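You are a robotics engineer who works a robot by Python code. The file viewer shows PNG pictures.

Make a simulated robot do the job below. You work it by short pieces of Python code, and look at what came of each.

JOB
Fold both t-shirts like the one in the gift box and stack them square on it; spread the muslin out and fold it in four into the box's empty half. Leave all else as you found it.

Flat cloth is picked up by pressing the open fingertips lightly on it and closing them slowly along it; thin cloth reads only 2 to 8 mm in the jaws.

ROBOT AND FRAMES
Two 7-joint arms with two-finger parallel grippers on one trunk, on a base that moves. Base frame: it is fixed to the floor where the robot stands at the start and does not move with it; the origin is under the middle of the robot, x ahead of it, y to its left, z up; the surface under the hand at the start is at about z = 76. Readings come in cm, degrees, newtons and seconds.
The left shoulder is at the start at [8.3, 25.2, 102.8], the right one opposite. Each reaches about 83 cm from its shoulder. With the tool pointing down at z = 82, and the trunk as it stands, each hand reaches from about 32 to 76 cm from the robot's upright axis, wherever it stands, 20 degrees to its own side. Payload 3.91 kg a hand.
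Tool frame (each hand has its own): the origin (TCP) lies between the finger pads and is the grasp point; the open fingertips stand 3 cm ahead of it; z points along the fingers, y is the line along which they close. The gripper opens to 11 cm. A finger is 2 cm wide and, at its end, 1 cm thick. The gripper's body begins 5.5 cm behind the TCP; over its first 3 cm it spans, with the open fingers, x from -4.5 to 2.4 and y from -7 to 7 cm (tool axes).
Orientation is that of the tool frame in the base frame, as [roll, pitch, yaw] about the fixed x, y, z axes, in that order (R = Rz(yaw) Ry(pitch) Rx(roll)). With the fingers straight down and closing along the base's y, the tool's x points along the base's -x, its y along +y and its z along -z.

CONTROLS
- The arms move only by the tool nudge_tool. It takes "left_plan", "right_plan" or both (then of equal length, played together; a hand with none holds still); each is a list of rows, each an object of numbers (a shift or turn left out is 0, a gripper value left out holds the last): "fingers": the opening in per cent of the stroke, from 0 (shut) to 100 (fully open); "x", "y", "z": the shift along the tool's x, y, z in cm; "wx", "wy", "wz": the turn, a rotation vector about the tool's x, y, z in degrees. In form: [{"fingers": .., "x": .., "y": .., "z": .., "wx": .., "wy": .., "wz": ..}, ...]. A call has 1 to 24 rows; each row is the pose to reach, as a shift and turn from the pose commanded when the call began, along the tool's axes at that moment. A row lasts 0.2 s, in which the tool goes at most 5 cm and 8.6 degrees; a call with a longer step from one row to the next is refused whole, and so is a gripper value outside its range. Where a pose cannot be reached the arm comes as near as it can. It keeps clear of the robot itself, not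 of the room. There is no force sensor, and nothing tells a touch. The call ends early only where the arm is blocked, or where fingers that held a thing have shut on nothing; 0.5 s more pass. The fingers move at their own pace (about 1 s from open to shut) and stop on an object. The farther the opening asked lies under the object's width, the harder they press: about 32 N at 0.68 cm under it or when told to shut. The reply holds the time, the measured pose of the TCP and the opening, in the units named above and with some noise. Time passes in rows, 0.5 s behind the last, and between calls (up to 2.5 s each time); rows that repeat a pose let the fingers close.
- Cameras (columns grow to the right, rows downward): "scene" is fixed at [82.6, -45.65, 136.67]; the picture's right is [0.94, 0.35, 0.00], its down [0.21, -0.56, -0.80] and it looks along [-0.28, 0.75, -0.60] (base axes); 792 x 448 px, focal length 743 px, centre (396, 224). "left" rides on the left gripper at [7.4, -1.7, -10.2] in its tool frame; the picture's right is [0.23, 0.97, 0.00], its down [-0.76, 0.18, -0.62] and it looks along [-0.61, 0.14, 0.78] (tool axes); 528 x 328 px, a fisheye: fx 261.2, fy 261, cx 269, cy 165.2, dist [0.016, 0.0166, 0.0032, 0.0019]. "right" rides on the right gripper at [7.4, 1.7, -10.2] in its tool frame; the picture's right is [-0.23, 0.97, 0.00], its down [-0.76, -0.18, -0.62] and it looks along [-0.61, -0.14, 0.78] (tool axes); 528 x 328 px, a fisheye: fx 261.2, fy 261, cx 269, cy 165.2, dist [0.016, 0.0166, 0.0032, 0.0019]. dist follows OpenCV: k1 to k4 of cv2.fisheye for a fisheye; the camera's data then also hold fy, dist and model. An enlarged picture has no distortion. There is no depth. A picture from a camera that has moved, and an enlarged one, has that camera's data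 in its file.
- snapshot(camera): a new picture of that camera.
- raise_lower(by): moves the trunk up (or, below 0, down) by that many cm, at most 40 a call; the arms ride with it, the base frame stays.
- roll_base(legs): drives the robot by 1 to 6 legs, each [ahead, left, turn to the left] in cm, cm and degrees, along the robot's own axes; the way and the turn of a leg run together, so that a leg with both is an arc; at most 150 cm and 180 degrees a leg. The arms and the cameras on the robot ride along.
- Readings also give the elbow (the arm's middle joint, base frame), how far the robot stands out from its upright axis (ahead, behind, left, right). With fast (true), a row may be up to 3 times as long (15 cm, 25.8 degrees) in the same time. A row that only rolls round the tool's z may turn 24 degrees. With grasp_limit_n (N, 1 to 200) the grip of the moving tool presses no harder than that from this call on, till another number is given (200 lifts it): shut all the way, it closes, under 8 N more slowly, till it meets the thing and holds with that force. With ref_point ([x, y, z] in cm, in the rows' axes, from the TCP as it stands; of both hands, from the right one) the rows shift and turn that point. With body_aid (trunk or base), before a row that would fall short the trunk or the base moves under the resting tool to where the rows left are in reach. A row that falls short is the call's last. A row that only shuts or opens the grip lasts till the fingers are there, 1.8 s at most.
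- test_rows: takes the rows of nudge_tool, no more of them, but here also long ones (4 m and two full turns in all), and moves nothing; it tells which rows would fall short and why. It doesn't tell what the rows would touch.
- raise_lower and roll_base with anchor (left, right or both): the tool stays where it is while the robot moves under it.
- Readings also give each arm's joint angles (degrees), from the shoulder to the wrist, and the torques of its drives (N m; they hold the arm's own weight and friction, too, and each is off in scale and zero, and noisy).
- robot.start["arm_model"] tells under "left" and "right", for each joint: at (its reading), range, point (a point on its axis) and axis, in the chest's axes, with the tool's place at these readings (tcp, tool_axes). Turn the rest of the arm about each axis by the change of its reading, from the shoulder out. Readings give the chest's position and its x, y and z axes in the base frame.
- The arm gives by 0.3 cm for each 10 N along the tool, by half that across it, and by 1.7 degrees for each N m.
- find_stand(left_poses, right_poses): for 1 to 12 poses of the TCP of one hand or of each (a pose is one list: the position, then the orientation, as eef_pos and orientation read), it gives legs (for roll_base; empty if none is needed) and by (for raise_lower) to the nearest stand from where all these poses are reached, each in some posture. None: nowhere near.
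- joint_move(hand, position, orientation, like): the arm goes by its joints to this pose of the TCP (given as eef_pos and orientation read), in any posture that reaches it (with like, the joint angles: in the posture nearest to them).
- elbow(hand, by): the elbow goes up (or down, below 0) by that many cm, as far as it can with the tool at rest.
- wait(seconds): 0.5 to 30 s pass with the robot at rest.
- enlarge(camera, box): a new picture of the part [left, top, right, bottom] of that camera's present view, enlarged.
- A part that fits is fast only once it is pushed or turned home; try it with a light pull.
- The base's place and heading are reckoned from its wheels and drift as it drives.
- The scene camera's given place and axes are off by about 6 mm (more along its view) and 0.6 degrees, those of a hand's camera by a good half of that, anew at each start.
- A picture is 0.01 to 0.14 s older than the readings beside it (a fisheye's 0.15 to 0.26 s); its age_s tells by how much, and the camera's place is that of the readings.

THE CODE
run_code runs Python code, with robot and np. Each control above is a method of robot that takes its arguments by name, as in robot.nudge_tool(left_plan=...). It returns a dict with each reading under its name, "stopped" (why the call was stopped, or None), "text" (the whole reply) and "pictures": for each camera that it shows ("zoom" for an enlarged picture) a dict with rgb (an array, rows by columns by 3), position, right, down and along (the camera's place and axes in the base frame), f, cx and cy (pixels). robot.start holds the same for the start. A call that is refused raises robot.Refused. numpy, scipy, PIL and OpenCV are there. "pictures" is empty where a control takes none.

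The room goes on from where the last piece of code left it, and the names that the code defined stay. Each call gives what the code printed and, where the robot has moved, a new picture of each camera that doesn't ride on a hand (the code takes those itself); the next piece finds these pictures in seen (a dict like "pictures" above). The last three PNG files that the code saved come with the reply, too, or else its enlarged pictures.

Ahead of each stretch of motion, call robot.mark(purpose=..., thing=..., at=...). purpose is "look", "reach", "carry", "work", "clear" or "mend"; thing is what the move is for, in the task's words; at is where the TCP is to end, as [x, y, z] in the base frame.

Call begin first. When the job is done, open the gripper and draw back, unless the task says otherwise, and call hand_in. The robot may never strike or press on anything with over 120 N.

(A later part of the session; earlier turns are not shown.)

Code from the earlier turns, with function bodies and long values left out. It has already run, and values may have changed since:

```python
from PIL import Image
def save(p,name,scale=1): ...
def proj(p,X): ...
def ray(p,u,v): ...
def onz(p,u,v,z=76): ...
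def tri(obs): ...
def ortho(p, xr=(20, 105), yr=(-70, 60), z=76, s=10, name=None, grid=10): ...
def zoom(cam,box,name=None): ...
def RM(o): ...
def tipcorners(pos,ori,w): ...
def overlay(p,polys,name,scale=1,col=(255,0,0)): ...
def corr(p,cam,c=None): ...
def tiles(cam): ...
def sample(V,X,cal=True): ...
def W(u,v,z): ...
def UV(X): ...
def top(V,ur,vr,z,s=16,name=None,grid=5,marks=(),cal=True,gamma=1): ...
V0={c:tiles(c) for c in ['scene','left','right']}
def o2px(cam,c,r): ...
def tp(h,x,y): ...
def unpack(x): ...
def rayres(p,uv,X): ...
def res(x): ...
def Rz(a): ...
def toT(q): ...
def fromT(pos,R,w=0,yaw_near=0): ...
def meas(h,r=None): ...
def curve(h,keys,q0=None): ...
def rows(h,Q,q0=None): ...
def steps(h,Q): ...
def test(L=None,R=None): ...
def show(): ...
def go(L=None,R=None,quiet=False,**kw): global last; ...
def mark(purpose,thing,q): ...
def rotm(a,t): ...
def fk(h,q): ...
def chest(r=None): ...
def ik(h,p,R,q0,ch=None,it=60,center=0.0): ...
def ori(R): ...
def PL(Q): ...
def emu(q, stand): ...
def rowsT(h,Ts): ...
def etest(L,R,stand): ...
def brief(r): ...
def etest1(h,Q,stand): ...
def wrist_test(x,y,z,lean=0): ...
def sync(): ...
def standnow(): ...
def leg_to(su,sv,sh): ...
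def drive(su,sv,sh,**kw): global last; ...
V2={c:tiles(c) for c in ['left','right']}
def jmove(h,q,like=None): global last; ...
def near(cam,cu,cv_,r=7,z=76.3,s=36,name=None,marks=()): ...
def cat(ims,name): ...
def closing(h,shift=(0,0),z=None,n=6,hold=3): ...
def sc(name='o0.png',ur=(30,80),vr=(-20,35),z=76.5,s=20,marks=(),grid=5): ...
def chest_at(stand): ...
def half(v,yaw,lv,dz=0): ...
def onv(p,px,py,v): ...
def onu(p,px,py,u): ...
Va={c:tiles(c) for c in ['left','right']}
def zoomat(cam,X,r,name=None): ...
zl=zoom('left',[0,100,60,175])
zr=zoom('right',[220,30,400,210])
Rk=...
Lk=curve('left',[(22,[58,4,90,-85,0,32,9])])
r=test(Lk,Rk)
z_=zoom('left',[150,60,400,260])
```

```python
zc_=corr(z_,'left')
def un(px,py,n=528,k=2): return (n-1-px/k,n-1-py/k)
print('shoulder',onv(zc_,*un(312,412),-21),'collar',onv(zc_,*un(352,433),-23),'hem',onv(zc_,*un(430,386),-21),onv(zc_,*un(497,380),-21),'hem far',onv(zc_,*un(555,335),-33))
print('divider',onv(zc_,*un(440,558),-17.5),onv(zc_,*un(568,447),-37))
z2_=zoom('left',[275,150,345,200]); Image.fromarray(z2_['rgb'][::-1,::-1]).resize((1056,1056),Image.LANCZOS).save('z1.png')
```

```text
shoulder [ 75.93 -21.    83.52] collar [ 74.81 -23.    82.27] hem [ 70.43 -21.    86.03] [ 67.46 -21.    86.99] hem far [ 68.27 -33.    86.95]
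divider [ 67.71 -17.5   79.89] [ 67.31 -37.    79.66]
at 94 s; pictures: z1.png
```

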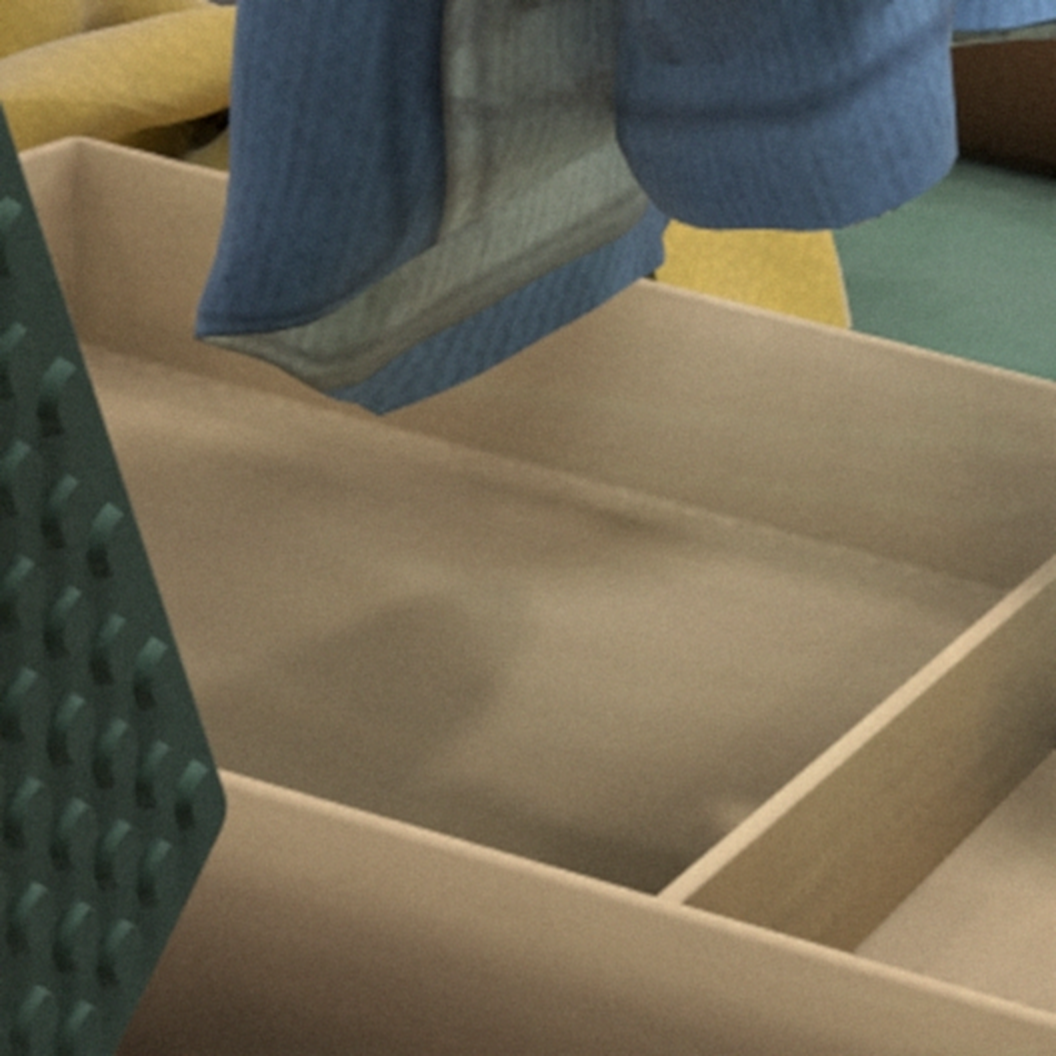

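```python
mark('carry','folded white t-shirt onto the model',[47.6,-26.5,80.3,-92,-30,0])
Rk=curve('right',[(3,[74.3,-27.3,95.5,-92,0,0,0]),(7,[73,-27.2,91.2,-92,-4,0,0]),(11,[67,-27,90.3,-92,-14,0,0]),(16,[60,-26.8,87.6,-92,-26,0,0]),(20,[55.5,-26.6,84.3,-92,-32,0,0]),(24,[52.5,-26.5,82.2,-92,-32,0,0])])
r=test(None,Rk)
if 'every row' in r['text']: go(None,Rk)
def lview(name='z1.png',box=[170,70,370,220]):
    z=zoom('left',box); Image.fromarray(z['rgb'][::-1,::-1]).resize((1056,1056),Image.LANCZOS).save(name); return corr(z,'left')
lview(); zoom('right',[100,0,430,220],'z2.png');
```

```text
every row is in reach
left at [ 57.96   4.04  90.   -84.88  -0.06  31.84   8.99] err [-0.04  0.04  0.    0.12 -0.06 -0.16]
    q [113.1, 25.8, -90.1, 99.7, 95.6, -58.2, -14.7] tau [18.55, -0.25, 7.99, 1.35, 0.36, 0.21, -0.08] elbow [ 46.25  44.15 109.7 ]
right at [ 52.52 -26.49  82.12 -91.99 -32.01   0.06   0.38] err [ 0.02  0.01 -0.08  0.01 -0.01  0.06]
    q [114.5, 80.4, -112.9, 137.8, 37.3, -60.7, 166.3] tau [9.11, 1.31, 7.31, 0.92, -0.43, 0.01, 0.02] elbow [ 24.35 -50.57 110.71]
t 98.8 chest [12.3, 9.15, 113.3] base [7.76, 8.18, 10.9]
at 99 s; pictures: scene, z1.png, z2.png
```

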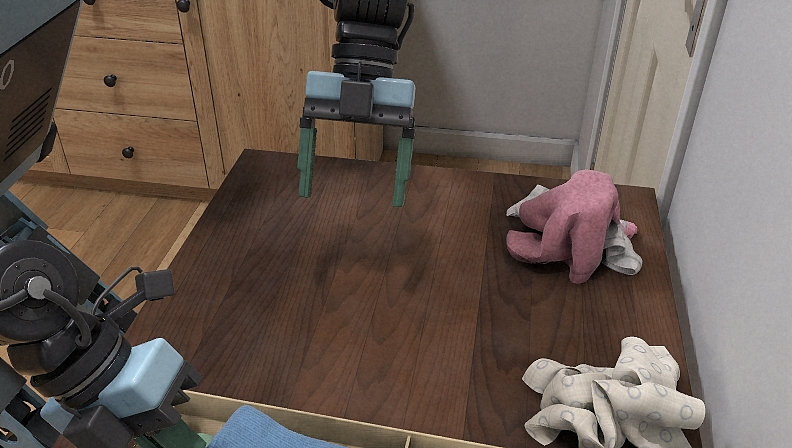

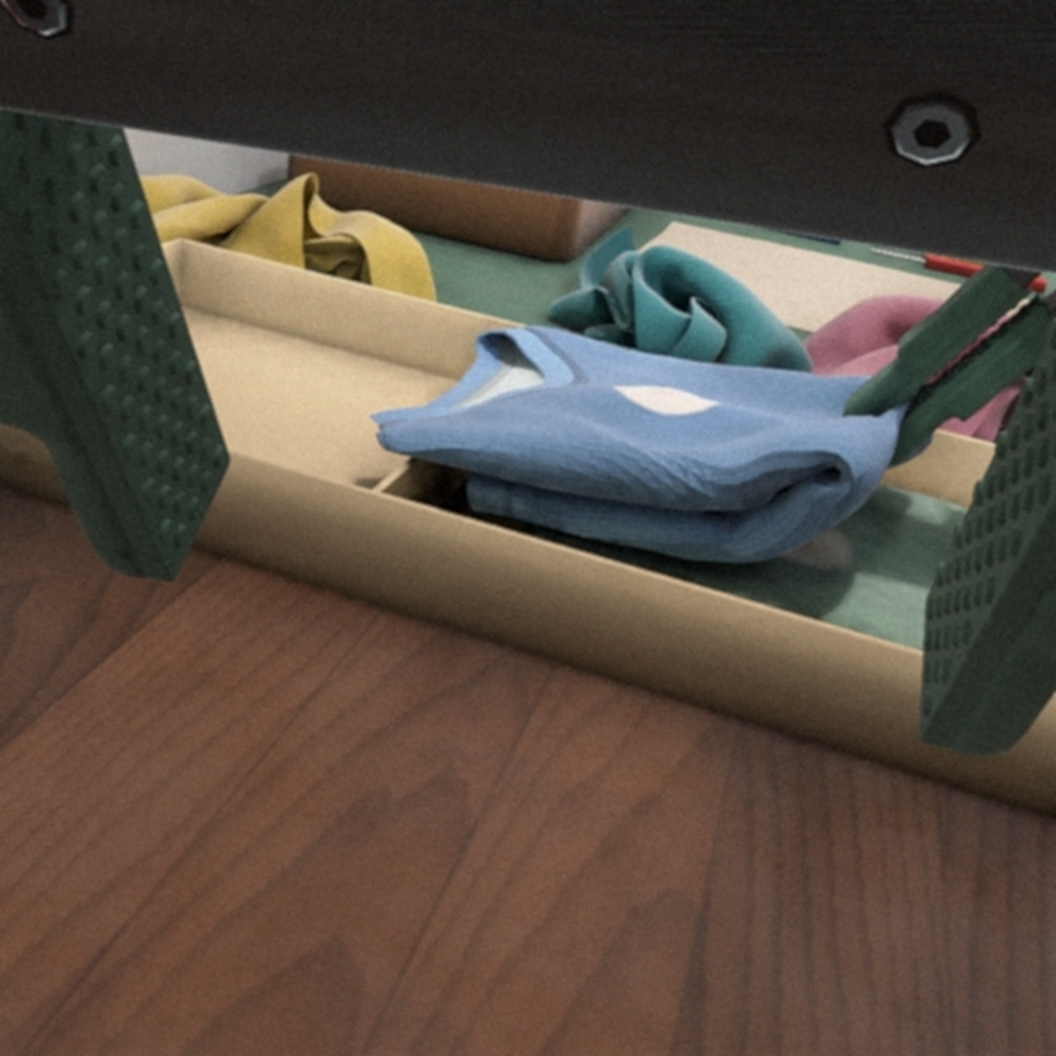

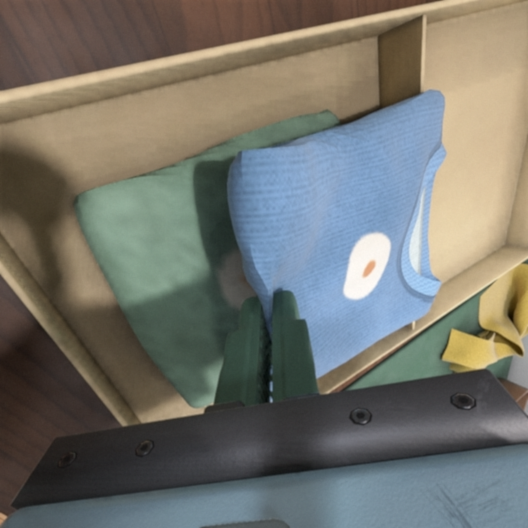

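```python
A=corr(zoom('left',[170,70,370,220]),'left'); B=corr(zoom('right',[100,0,430,220]),'right')
def T2(a,b,A_=None,B_=None):
    X,e=tri([(A_ or A,*a),(B_ or B,*b)]); return UV(X),np.round(e,2)
print('collar L',T2(un(372,417),(446,148)))
print('shoulder L',T2(un(384,447),(441,91)))
print('collar R',T2(un(487,334),(439,281)))
print('print',T2(un(665,400),(367,266)))
print('fold L corner',T2(un(835,455),(243,152)))
print('divider L',T2(un(380,490),(424,17)))
```

```text
collar L (array([ 70.59, -24.22,  78.97]), array([0.37, 0.37]))
shoulder L (array([ 68.82, -20.85,  79.53]), array([0.28, 0.28]))
collar R (array([ 69.12, -33.39,  80.2 ]), array([0.42, 0.42]))
print (array([ 60.27, -27.75,  81.35]), array([0.31, 0.31]))
fold L corner (array([ 53.55, -19.94,  83.58]), array([0.71, 0.71]))
divider L (array([ 67.51, -17.5 ,  79.44]), array([0.42, 0.42]))
at 99 s; pictures: 1499_zoom.png, 1500_zoom.png
```

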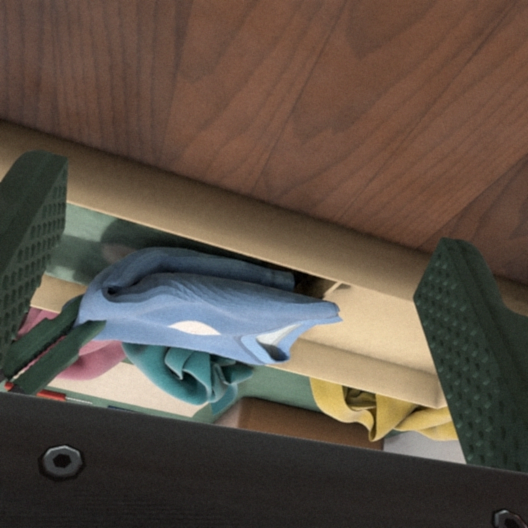

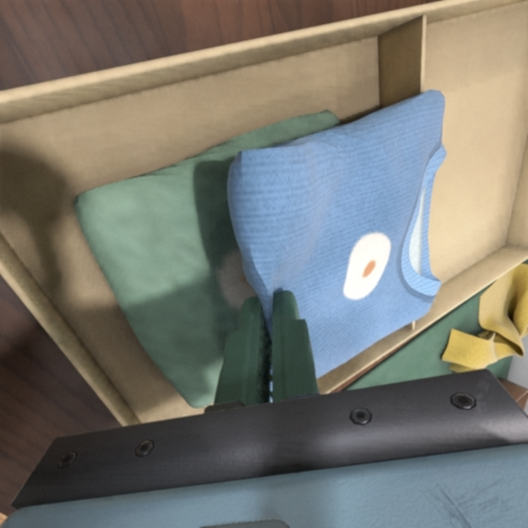

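```python
Rk=curve('right',[(4,[49.3,-26.0,81.0,-89,-29,0,0]),(8,[46.9,-26.1,80.3,-89,-26,0,0])])
r=test(None,Rk)
if 'every row' in r['text']: go(None,Rk)
A=lview(); B=corr(zoom('right',[100,0,430,220],'z2.png'),'right'); Va={'right':tiles('right')}; top(Va['right'],(38,75),(-42,-12),80,s=22,name='o0.png');
```

```text
every row is in reach
left at [ 57.96   4.04  90.   -84.88  -0.06  31.84   8.99] err [-0.04  0.04  0.    0.12 -0.06 -0.16]
    q [113.1, 25.8, -90.1, 99.7, 95.6, -58.2, -14.7] tau [18.45, -0.33, 7.94, 1.19, 0.4, 0.16, -0.1] elbow [ 46.25  44.15 109.7 ]
right at [ 46.92 -26.14  80.31 -89.21 -26.1    0.05   0.38] err [ 0.02 -0.04  0.01 -0.21 -0.1   0.05]
    q [110.9, 83.8, -113.8, 143.4, 37.7, -63.5, 163.6] tau [7.56, 1.54, 5.68, 1.97, -0.4, 0.04, -0.02] elbow [ 22.31 -51.11 110.39]
t 100.9 chest [12.3, 9.15, 113.3] base [7.76, 8.18, 10.9]
at 101 s; pictures: scene, z1.png, z2.png, o0.png
```

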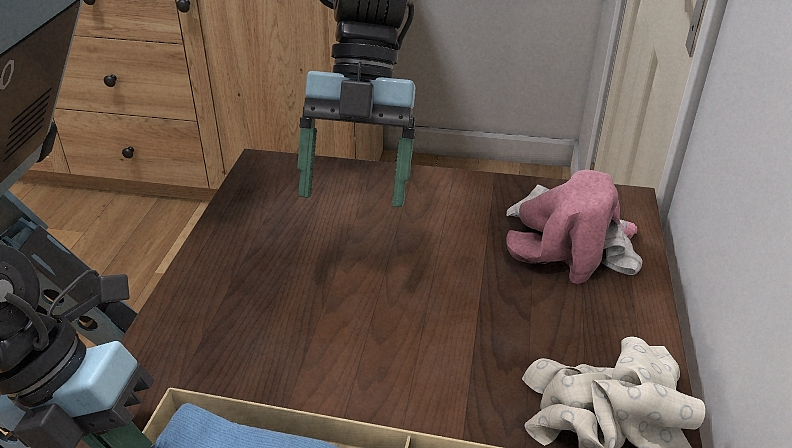

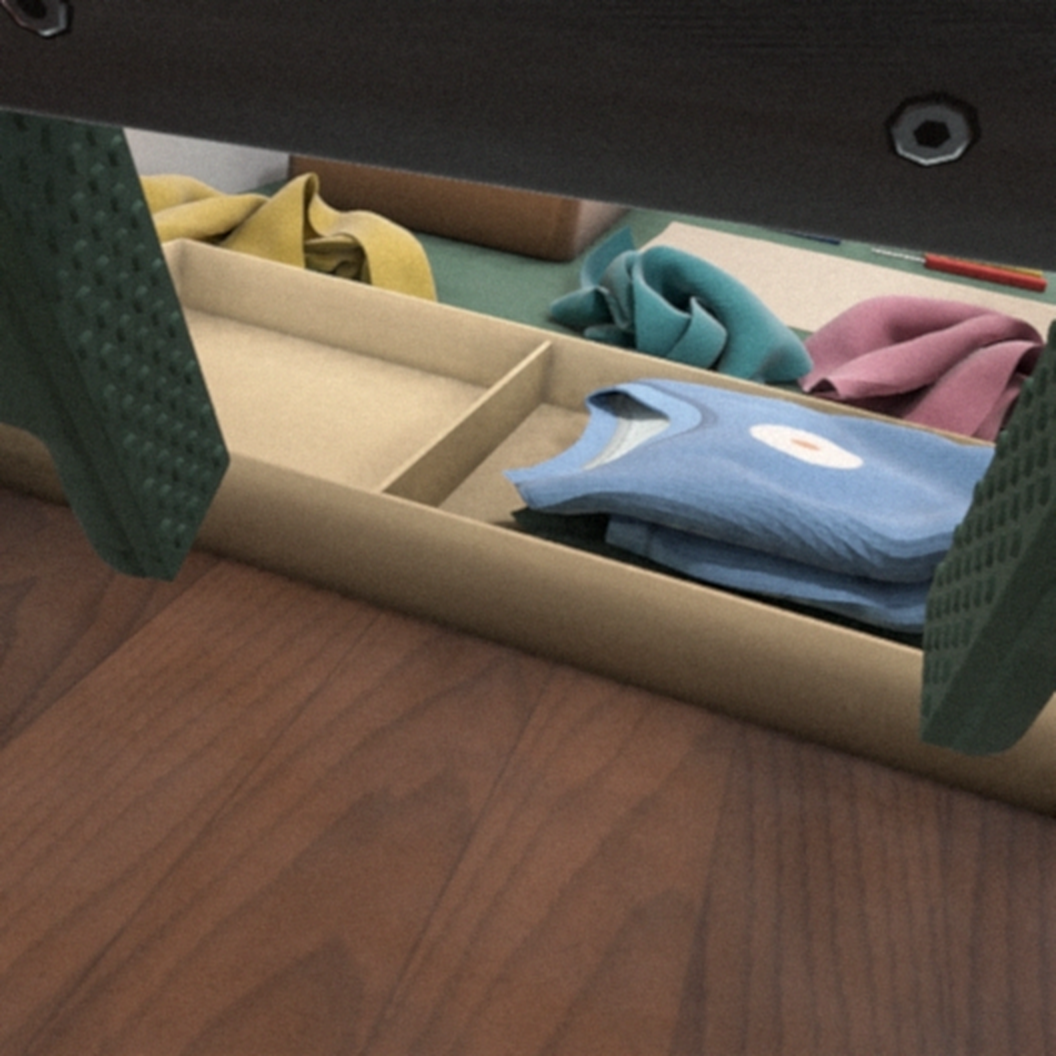

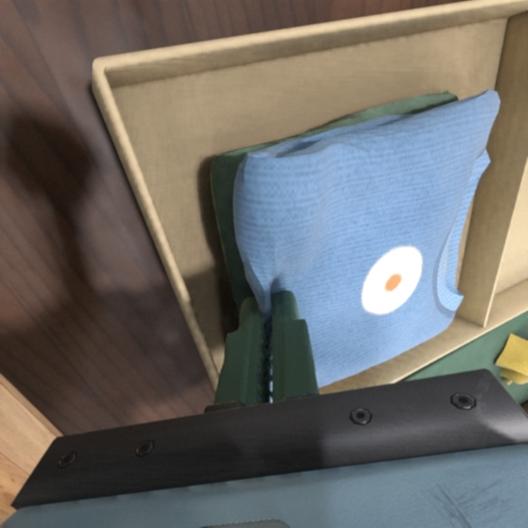

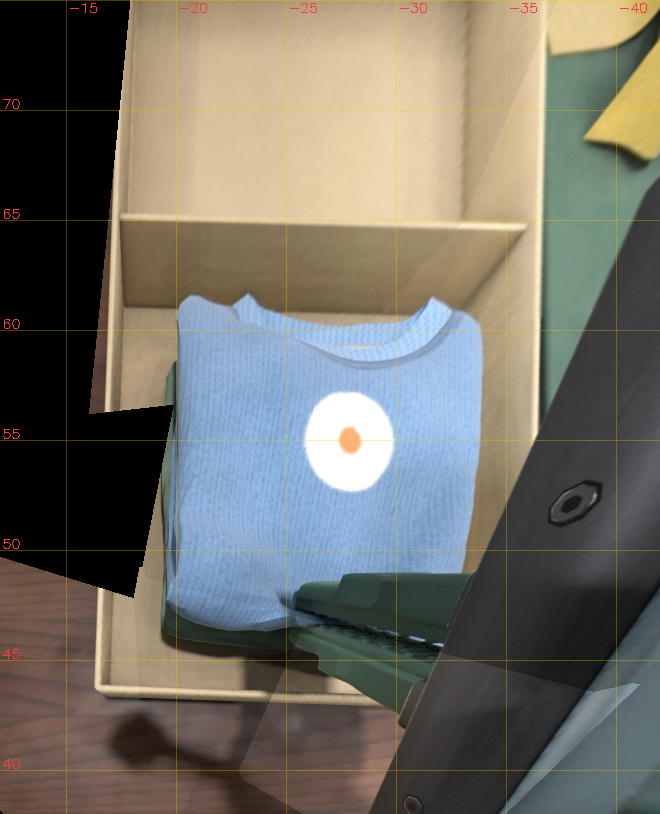

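```python
mark('clear','folded white t-shirt',[52,-24,97,-75,0,0])
Rk=curve('right',[(2,[46.8,-26.1,80.4,-89,-25,0,1.7]),(5,[45.6,-26.1,82,-89,-20,0,2.0]),(9,[46.5,-26,87,-87,-8,0,3]),(18,[54,-24,97,-75,0,0,8])])
Lk=curve('left',[(18,[72,26,97,-25,-5,5,9])])
print(steps('left',Lk)); r=test(Lk,Rk)
if 'every row' in r['text']: go(Lk,Rk)
Va={c:tiles(c) for c in ['left','right']}
top(Va['right'],(38,75),(-42,-12),80,s=24,name='o0.png'); top(Va['left'],(68,98),(3,35),78,s=30,name='o1.png'); zoomat('left',(82,20,79),14,'z1.png');
```

```text
(np.float64(2.1506773062895324), np.float64(5.370046782529978))
every row is in reach
left at [ 71.99  25.99  97.   -25.15  -4.79   5.11   8.99] err [-0.01 -0.01  0.   -0.15  0.21  0.11]
    q [129.1, 29.1, -97.8, 71.5, 100.7, -83.9, 16.0] tau [20.83, 0.22, 6.81, -0.77, 0.26, -0.05, -0.14] elbow [ 45.15  45.96 117.89]
right at [ 54.04 -24.02  97.03 -75.1   -0.03   0.1    7.86] err [ 0.04 -0.02  0.03 -0.1  -0.03  0.1 ]
    q [136.1, 63.3, -100.0, 115.7, 100.0, -92.2, 127.6] tau [13.87, -2.92, 7.96, -1.83, -0.11, -0.06, 0.12] elbow [ 33.01 -46.54 117.41]
t 105.0 chest [12.3, 9.15, 113.3] base [7.76, 8.18, 10.9]
at 105 s; pictures: scene, o0.png, o1.png, z1.png
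```

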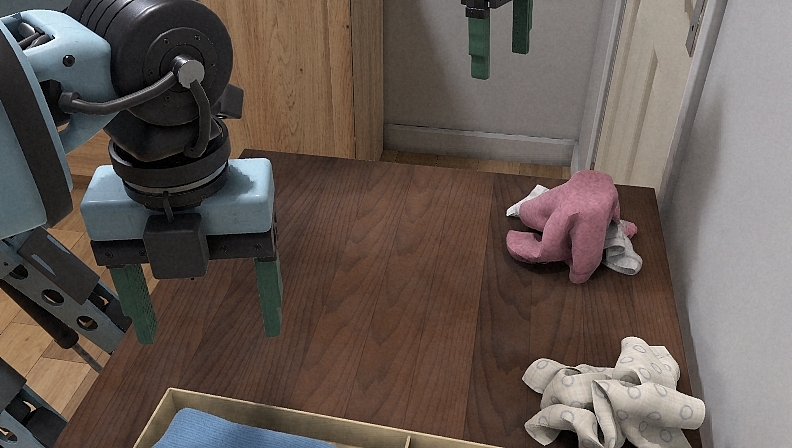

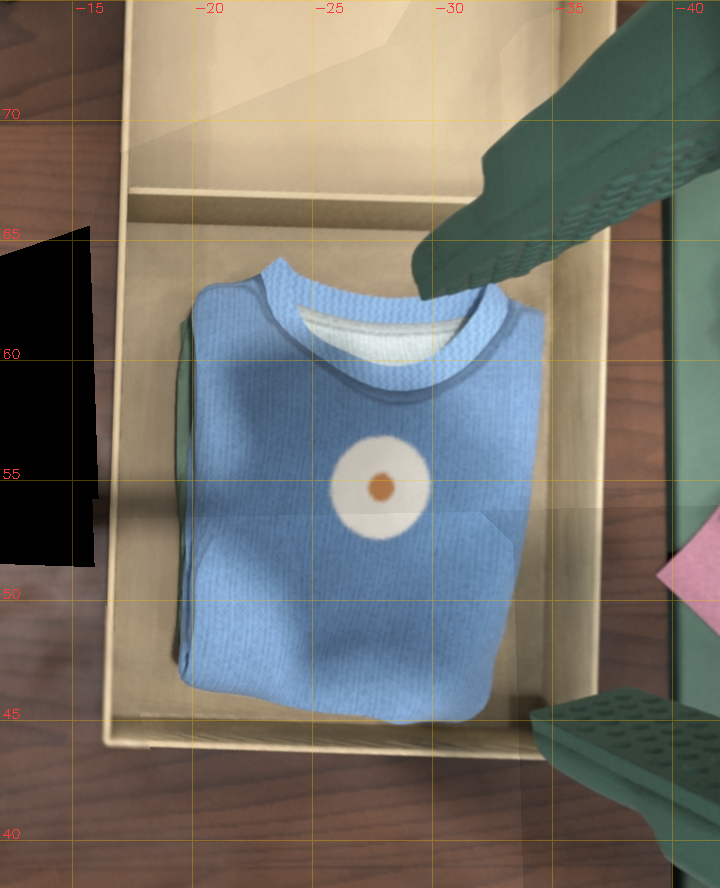

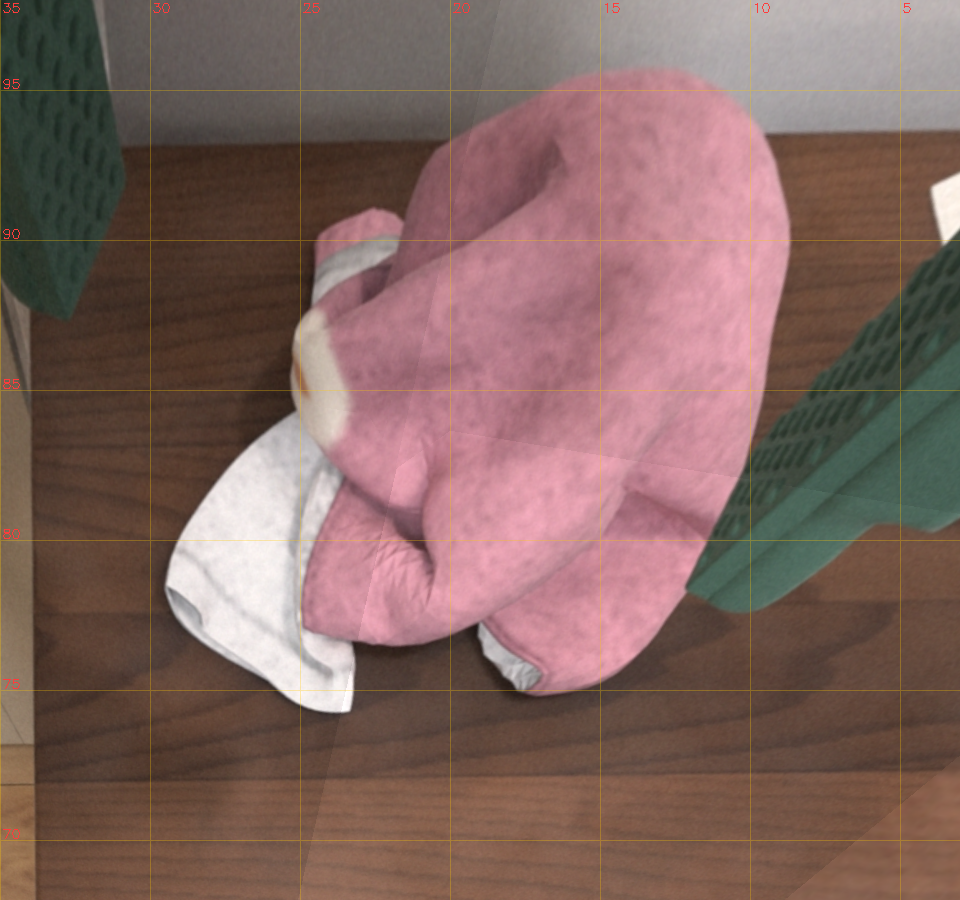

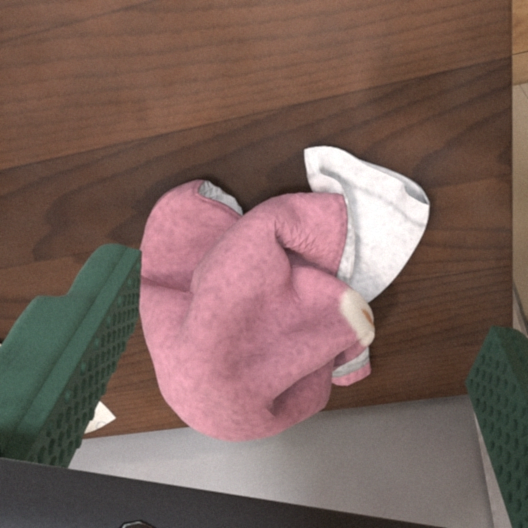

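```python
ims=[top(V,(70,92),(12,34),77,s=26,grid=2) for V in (Va['left'],V2['left'],V2['right'],V0['scene'])]
Image.fromarray(np.vstack([np.hstack(ims[:2]),np.hstack(ims[2:])])).save('o0.png')
for V in (Va['left'],V2['left'],V2['right'],V0['scene']): print(UV(V['base']['position']))
zz=zoomat('left',(80,25,78),7); Image.fromarray(zz['rgb'][::-1,::-1]).resize((900,900),Image.LANCZOS).save('z1.png')
```

```text
[ 63.57  28.73 109.22]
[ 57.78  27.72 112.41]
[ 43.53  -8.87 123.01]
[ 73.11 -59.68 136.67]
at 105 s; pictures: o0.png, z1.png
```

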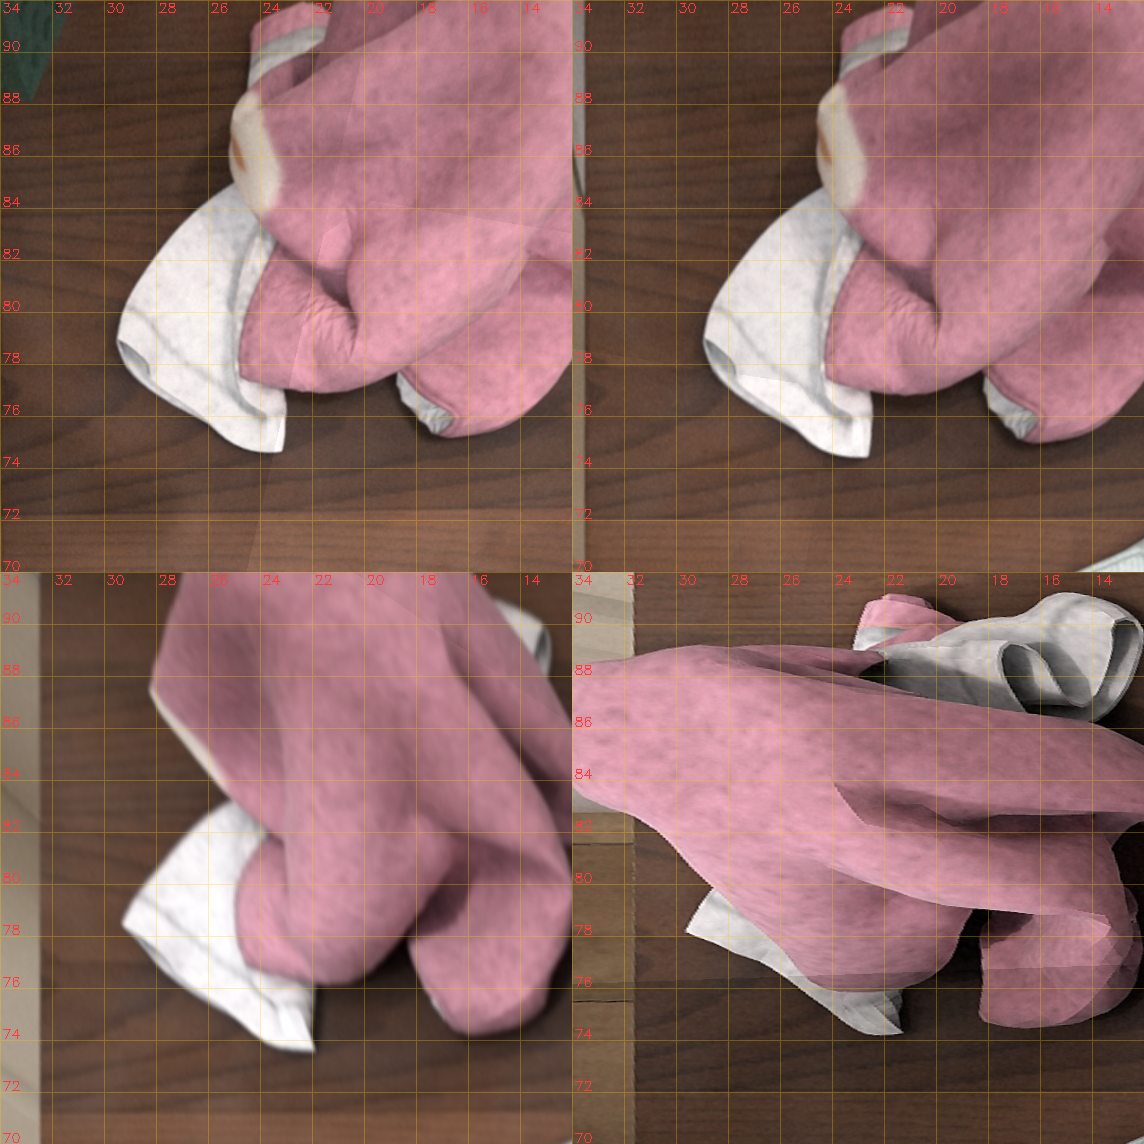

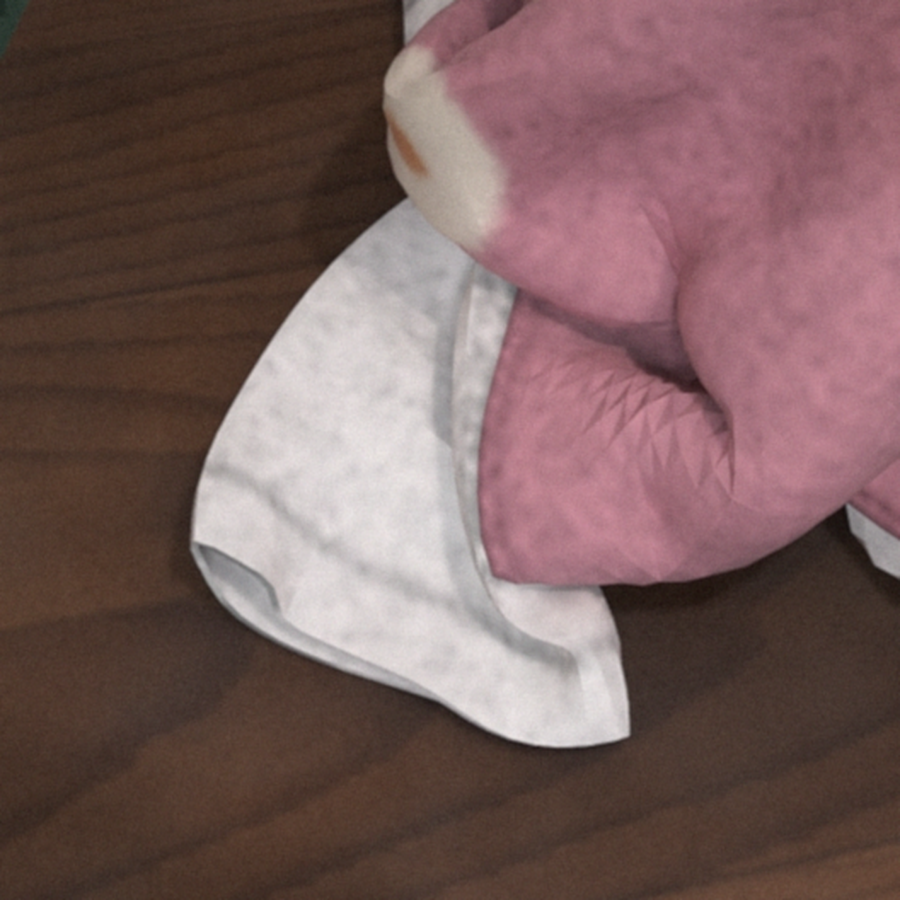

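```python
g=[81.0,27.7,76.2,-31,-17,10,3.2]
for g_ in ([81.0,27.7,76.2,-31,-17,10,3.2],[81.0,27.7,76.2,-31,-13,8,3.2]):
    test(np.array([[80,28,82,*g_[3:]],g_,[76,24,95,-50,-25,10,0],[60,16,120,-90,-50,10,0]]),None)
for q in ([60,14,122,-90,-30,10,0],[60,14,122,-90,-60,0,0],[60,14,126,-90,-70,0,0],[60,14,124,-90,-40,40,0]):
    test(np.array([[76,24,95,-50,-25,10,0],q]),None)
```

```text
every row is in reach
every row is in reach
every row is in reach
every row is in reach
left hand would fall short: row 2 (row 2: the arm would meet the robot's body; short by 0.7 cm and 1.0 degrees; the last pose is in reach with the trunk moved by 5.0 cm; with body_aid the robot looks for a place from which the rows are in reach)
every row is in reach
at 105 s; pictures: scene
```

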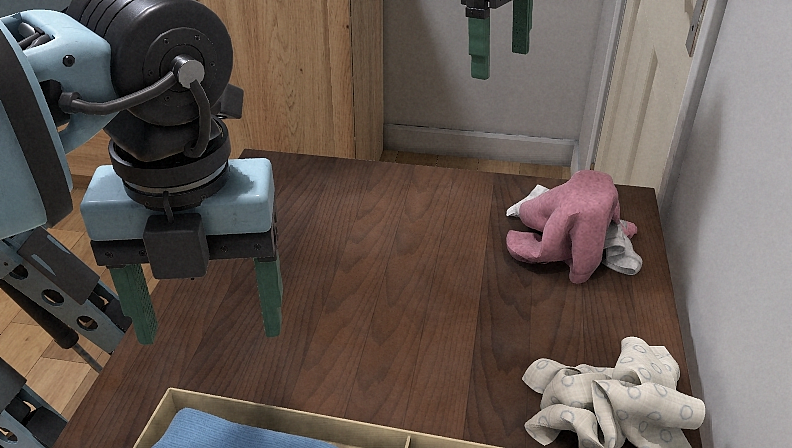

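```python
mark('reach','pink t-shirt, sleeve',[81,27.7,76.2,-31,-13,8])
go([(7,[79,28.5,87,-30,-12,8,4]),(12,[80.4,28.1,79.8,-31,-13,8,3.4])],None)
cat([near('left',80,27,7,z=76.5),near('left',80,27,7,z=77.5)],'o0.png'); zoom('scene',[470,130,660,290],'z1.png');
```

```text
left at [ 80.3   28.16  79.83 -31.01 -12.98   7.92   3.38] err [-0.1   0.06  0.03 -0.01  0.02 -0.08]
    q [109.6, 20.3, -96.8, 45.7, 93.1, -62.6, -6.6] tau [22.63, 0.64, 4.59, 0.74, 0.11, 0.05, -0.08] elbow [ 46.93  41.17 107.49]
right at [ 54.03 -24.02  97.01 -75.1   -0.03   0.1    7.86] err [ 0.03 -0.02  0.01 -0.1  -0.03  0.1 ]
    q [135.9, 63.3, -100.2, 115.8, 99.7, -92.0, 127.6] tau [13.73, -2.91, 8.22, -2.17, -0.01, -0.07, 0.07] elbow [ 33.   -46.54 117.5 ]
t 107.8 chest [12.28, 9.16, 113.44] base [7.76, 8.18, 10.9]
at 108 s; pictures: scene, o0.png, z1.png
```

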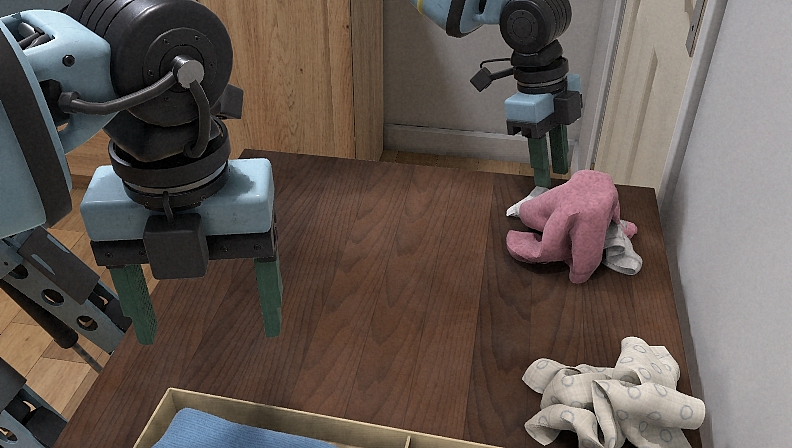

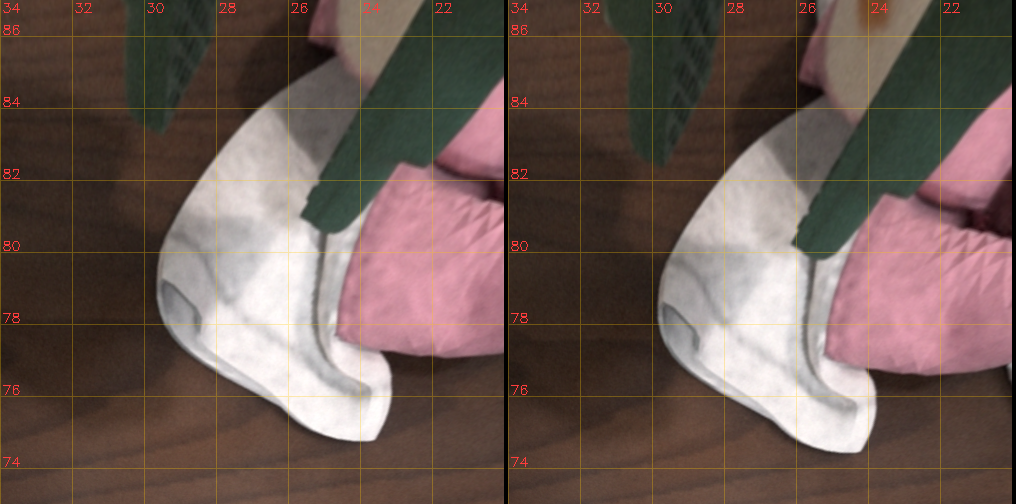

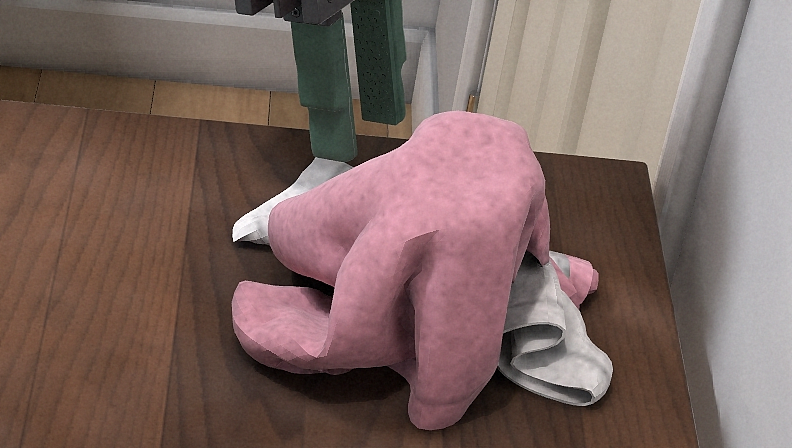

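```python
go([(3,[81.6,27.7,77.4,-33,-13,8,3.4]),(6,[81.7,27.6,76.25,-33,-13,8,3.4])],None)
go(closing('left',(-0.4,-0.6)),None)
cat([near('left',81,27,7,z=76.5)],'o0.png')
```

```text
left at [ 81.66  27.66  76.37 -32.85 -12.81   7.81   3.38] err [-0.04  0.06  0.12  0.15  0.19 -0.19]
    q [105.3, 12.3, -94.4, 29.7, 94.1, -61.4, -17.2] tau [20.59, -0.52, 2.85, 0.02, 0.19, -0.02, -0.14] elbow [ 47.43  36.59 105.09]
right at [ 54.01 -24.03  97.01 -75.1   -0.12   0.07   7.86] err [ 0.01 -0.03  0.01 -0.1  -0.12  0.07]
    q [135.9, 63.3, -100.2, 115.8, 99.7, -91.9, 127.6] tau [13.48, -2.92, 7.55, -2.71, -0.11, -0.06, -0.02] elbow [ 33.   -46.54 117.5 ]
t 109.3 chest [12.25, 9.15, 113.45] base [7.76, 8.18, 10.9]
left at [ 81.31  27.1   76.42 -32.83 -13.37   8.05   0.38] err [ 0.01  0.1   0.17  0.17 -0.37  0.05]
    q [105.4, 14.1, -94.8, 34.5, 92.9, -60.4, -13.8] tau [20.07, -0.34, 3.13, 1.14, 0.35, -0.28, -0.09] elbow [ 47.29  37.65 105.21]
right at [ 54.   -24.04  97.01 -75.1   -0.12   0.07   7.86] err [-0.   -0.04  0.01 -0.1  -0.12  0.07]
    q [135.9, 63.3, -100.2, 115.8, 99.7, -91.9, 127.6] tau [13.88, -2.92, 8.1, -2.32, -0.04, -0.02, -0.01] elbow [ 33.   -46.54 117.5 ]
t 112.1 chest [12.25, 9.13, 113.45] base [7.76, 8.18, 10.9]
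at 112 s; pictures: scene, o0.png
```

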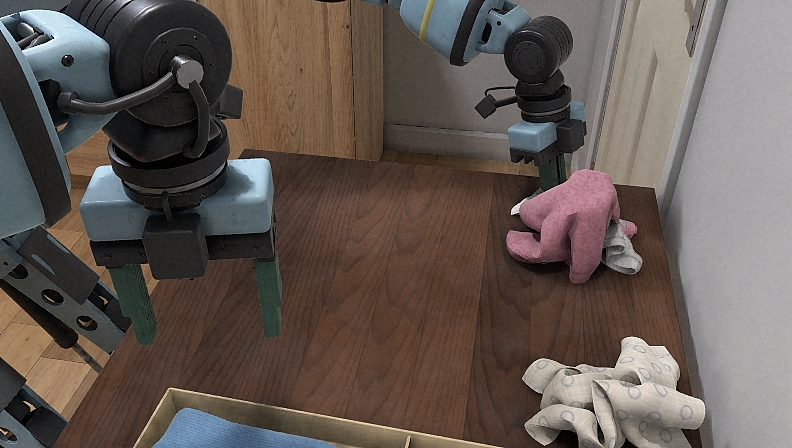

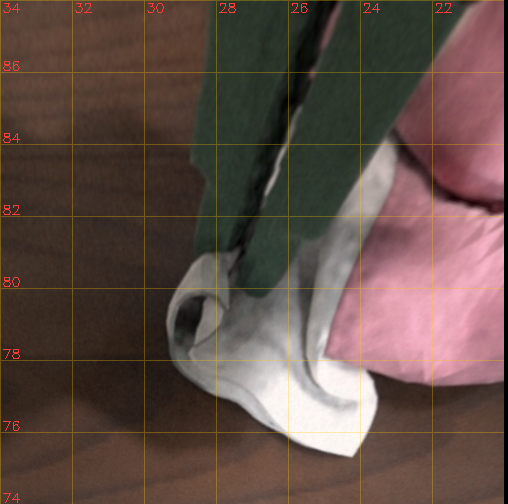

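```python
mark('work','pink t-shirt, shake out',[60,14,121,-90,-40,15])
Lk=curve('left',[(5,[78.5,26.5,84,-38,-15,8,0]),(14,[69,21,104,-62,-27,11,0]),(24,[60,14,121,-90,-40,15,0])])
Rk=curve('right',[(24,[50,-14,93,60,-10,-35,6])])
print(steps('left',Lk),steps('right',Rk)); r=test(Lk,Rk)
if 'every row' in r['text']: go(Lk,Rk,fast=True)
def rview(name='z2.png',box=[130,20,410,230],cam='right',size=900):
    z=zoom(cam,box); Image.fromarray(z['rgb'][::-1,::-1]).resize((size,size),Image.LANCZOS).save(name); return corr(z,cam)
zoom('scene',[200,0,600,300],'z1.png'); rview(); rview('z3.png',cam='left');
```

```text
(np.float64(2.763664101047538), np.float64(4.175887546984937)) (np.float64(0.6541366138812099), np.float64(8.718071694909158))
every row is in reach
left at [ 60.    14.02 121.02 -89.91 -39.79  14.84   0.35] err [-0.    0.02  0.02  0.09  0.21 -0.16]
    q [150.8, 33.4, -82.8, 110.2, 88.5, -81.3, -9.4] tau [15.22, -0.98, 6.59, -3.66, -0.28, -0.02, -0.03] elbow [ 39.45  48.12 128.81]
right at [ 50.   -13.99  93.01  59.84  -9.87 -35.18   5.97] err [ 0.    0.01  0.01 -0.16  0.13 -0.18]
    q [118.6, 77.3, -94.4, 131.7, 101.8, -53.1, -9.7] tau [9.98, -0.29, 7.25, -0.83, 0.14, 0.52, 0.13] elbow [ 26.38 -50.01 112.28]
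t 117.3 chest [12.3, 9.15, 113.36] base [7.76, 8.18, 10.9]
at 118 s; pictures: scene, z1.png, z2.png, z3.png
```

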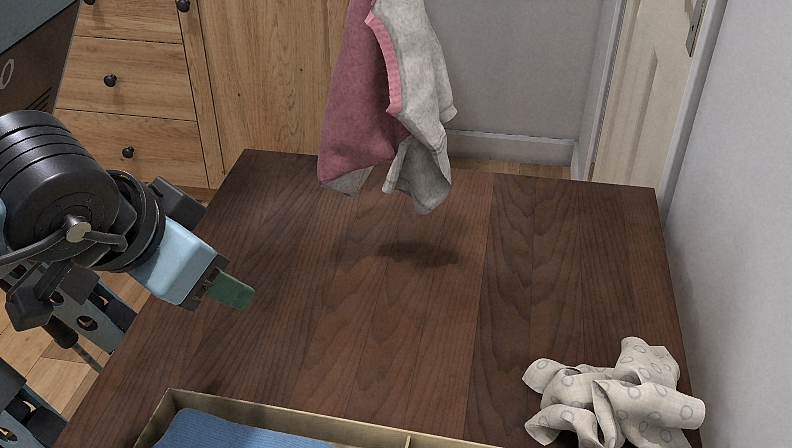

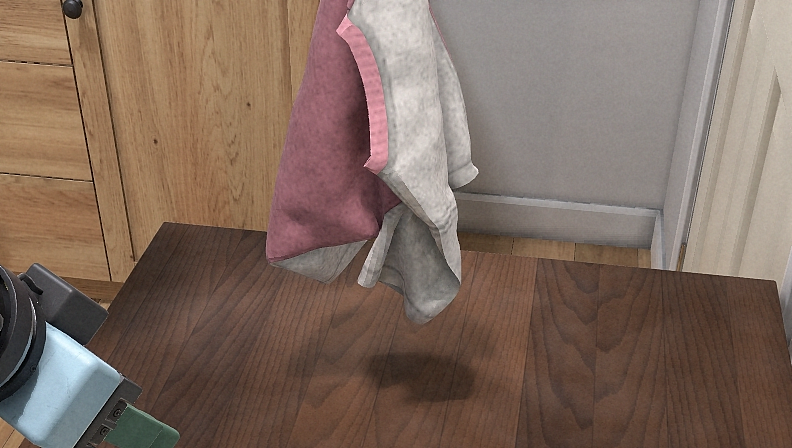

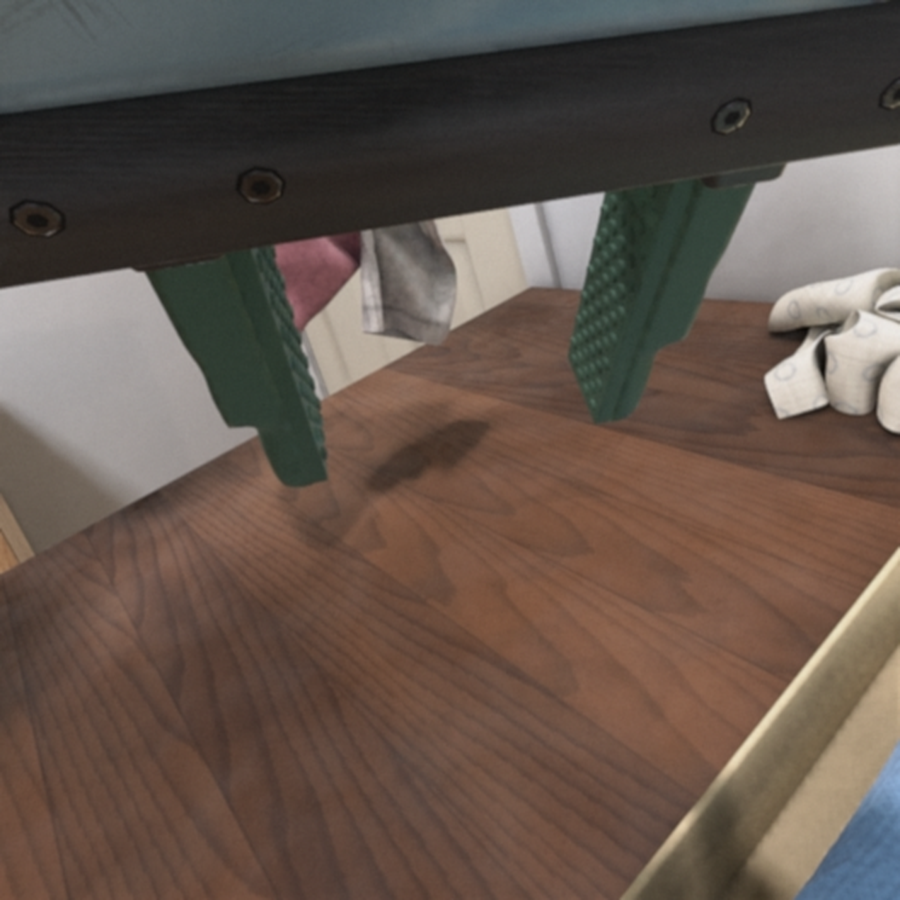

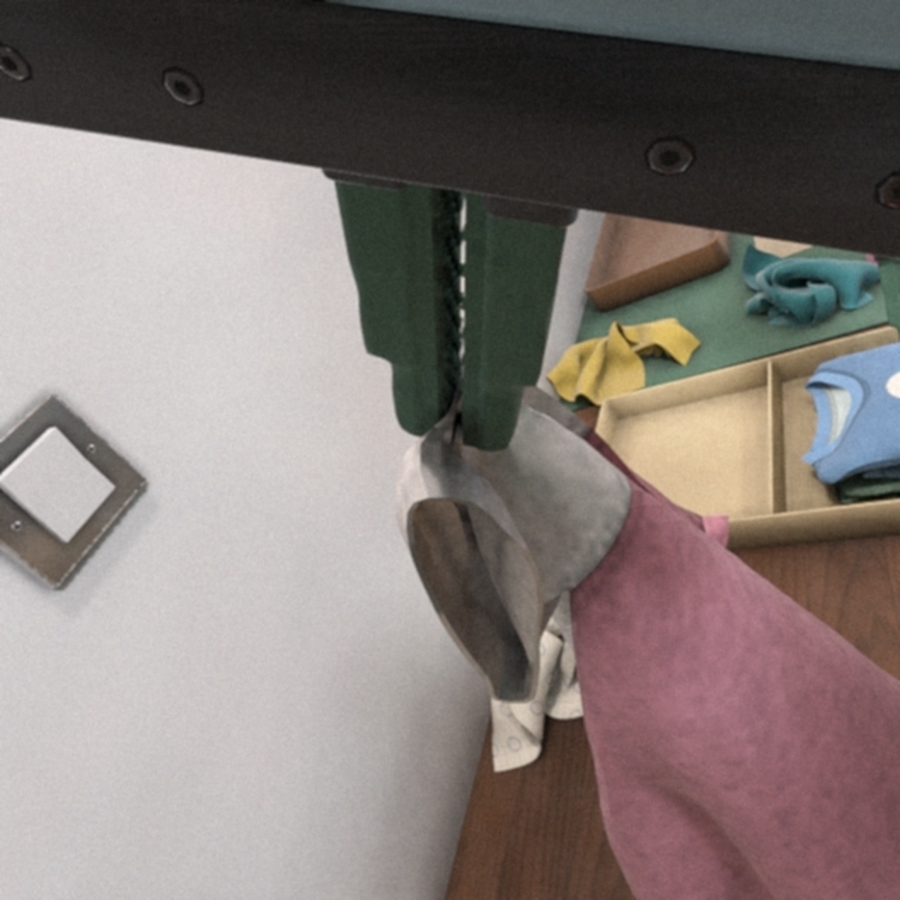

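```python
A=corr(zoom('scene',[310,60,500,225],'z1.png'),'scene')
B=rview('z2.png',[245,120,320,185],size=1056)
C_=rview('z3.png',[130,0,330,140],cam='left',size=1056)
```

```text
at 121 s; pictures: z1.png, z2.png, z3.png
```

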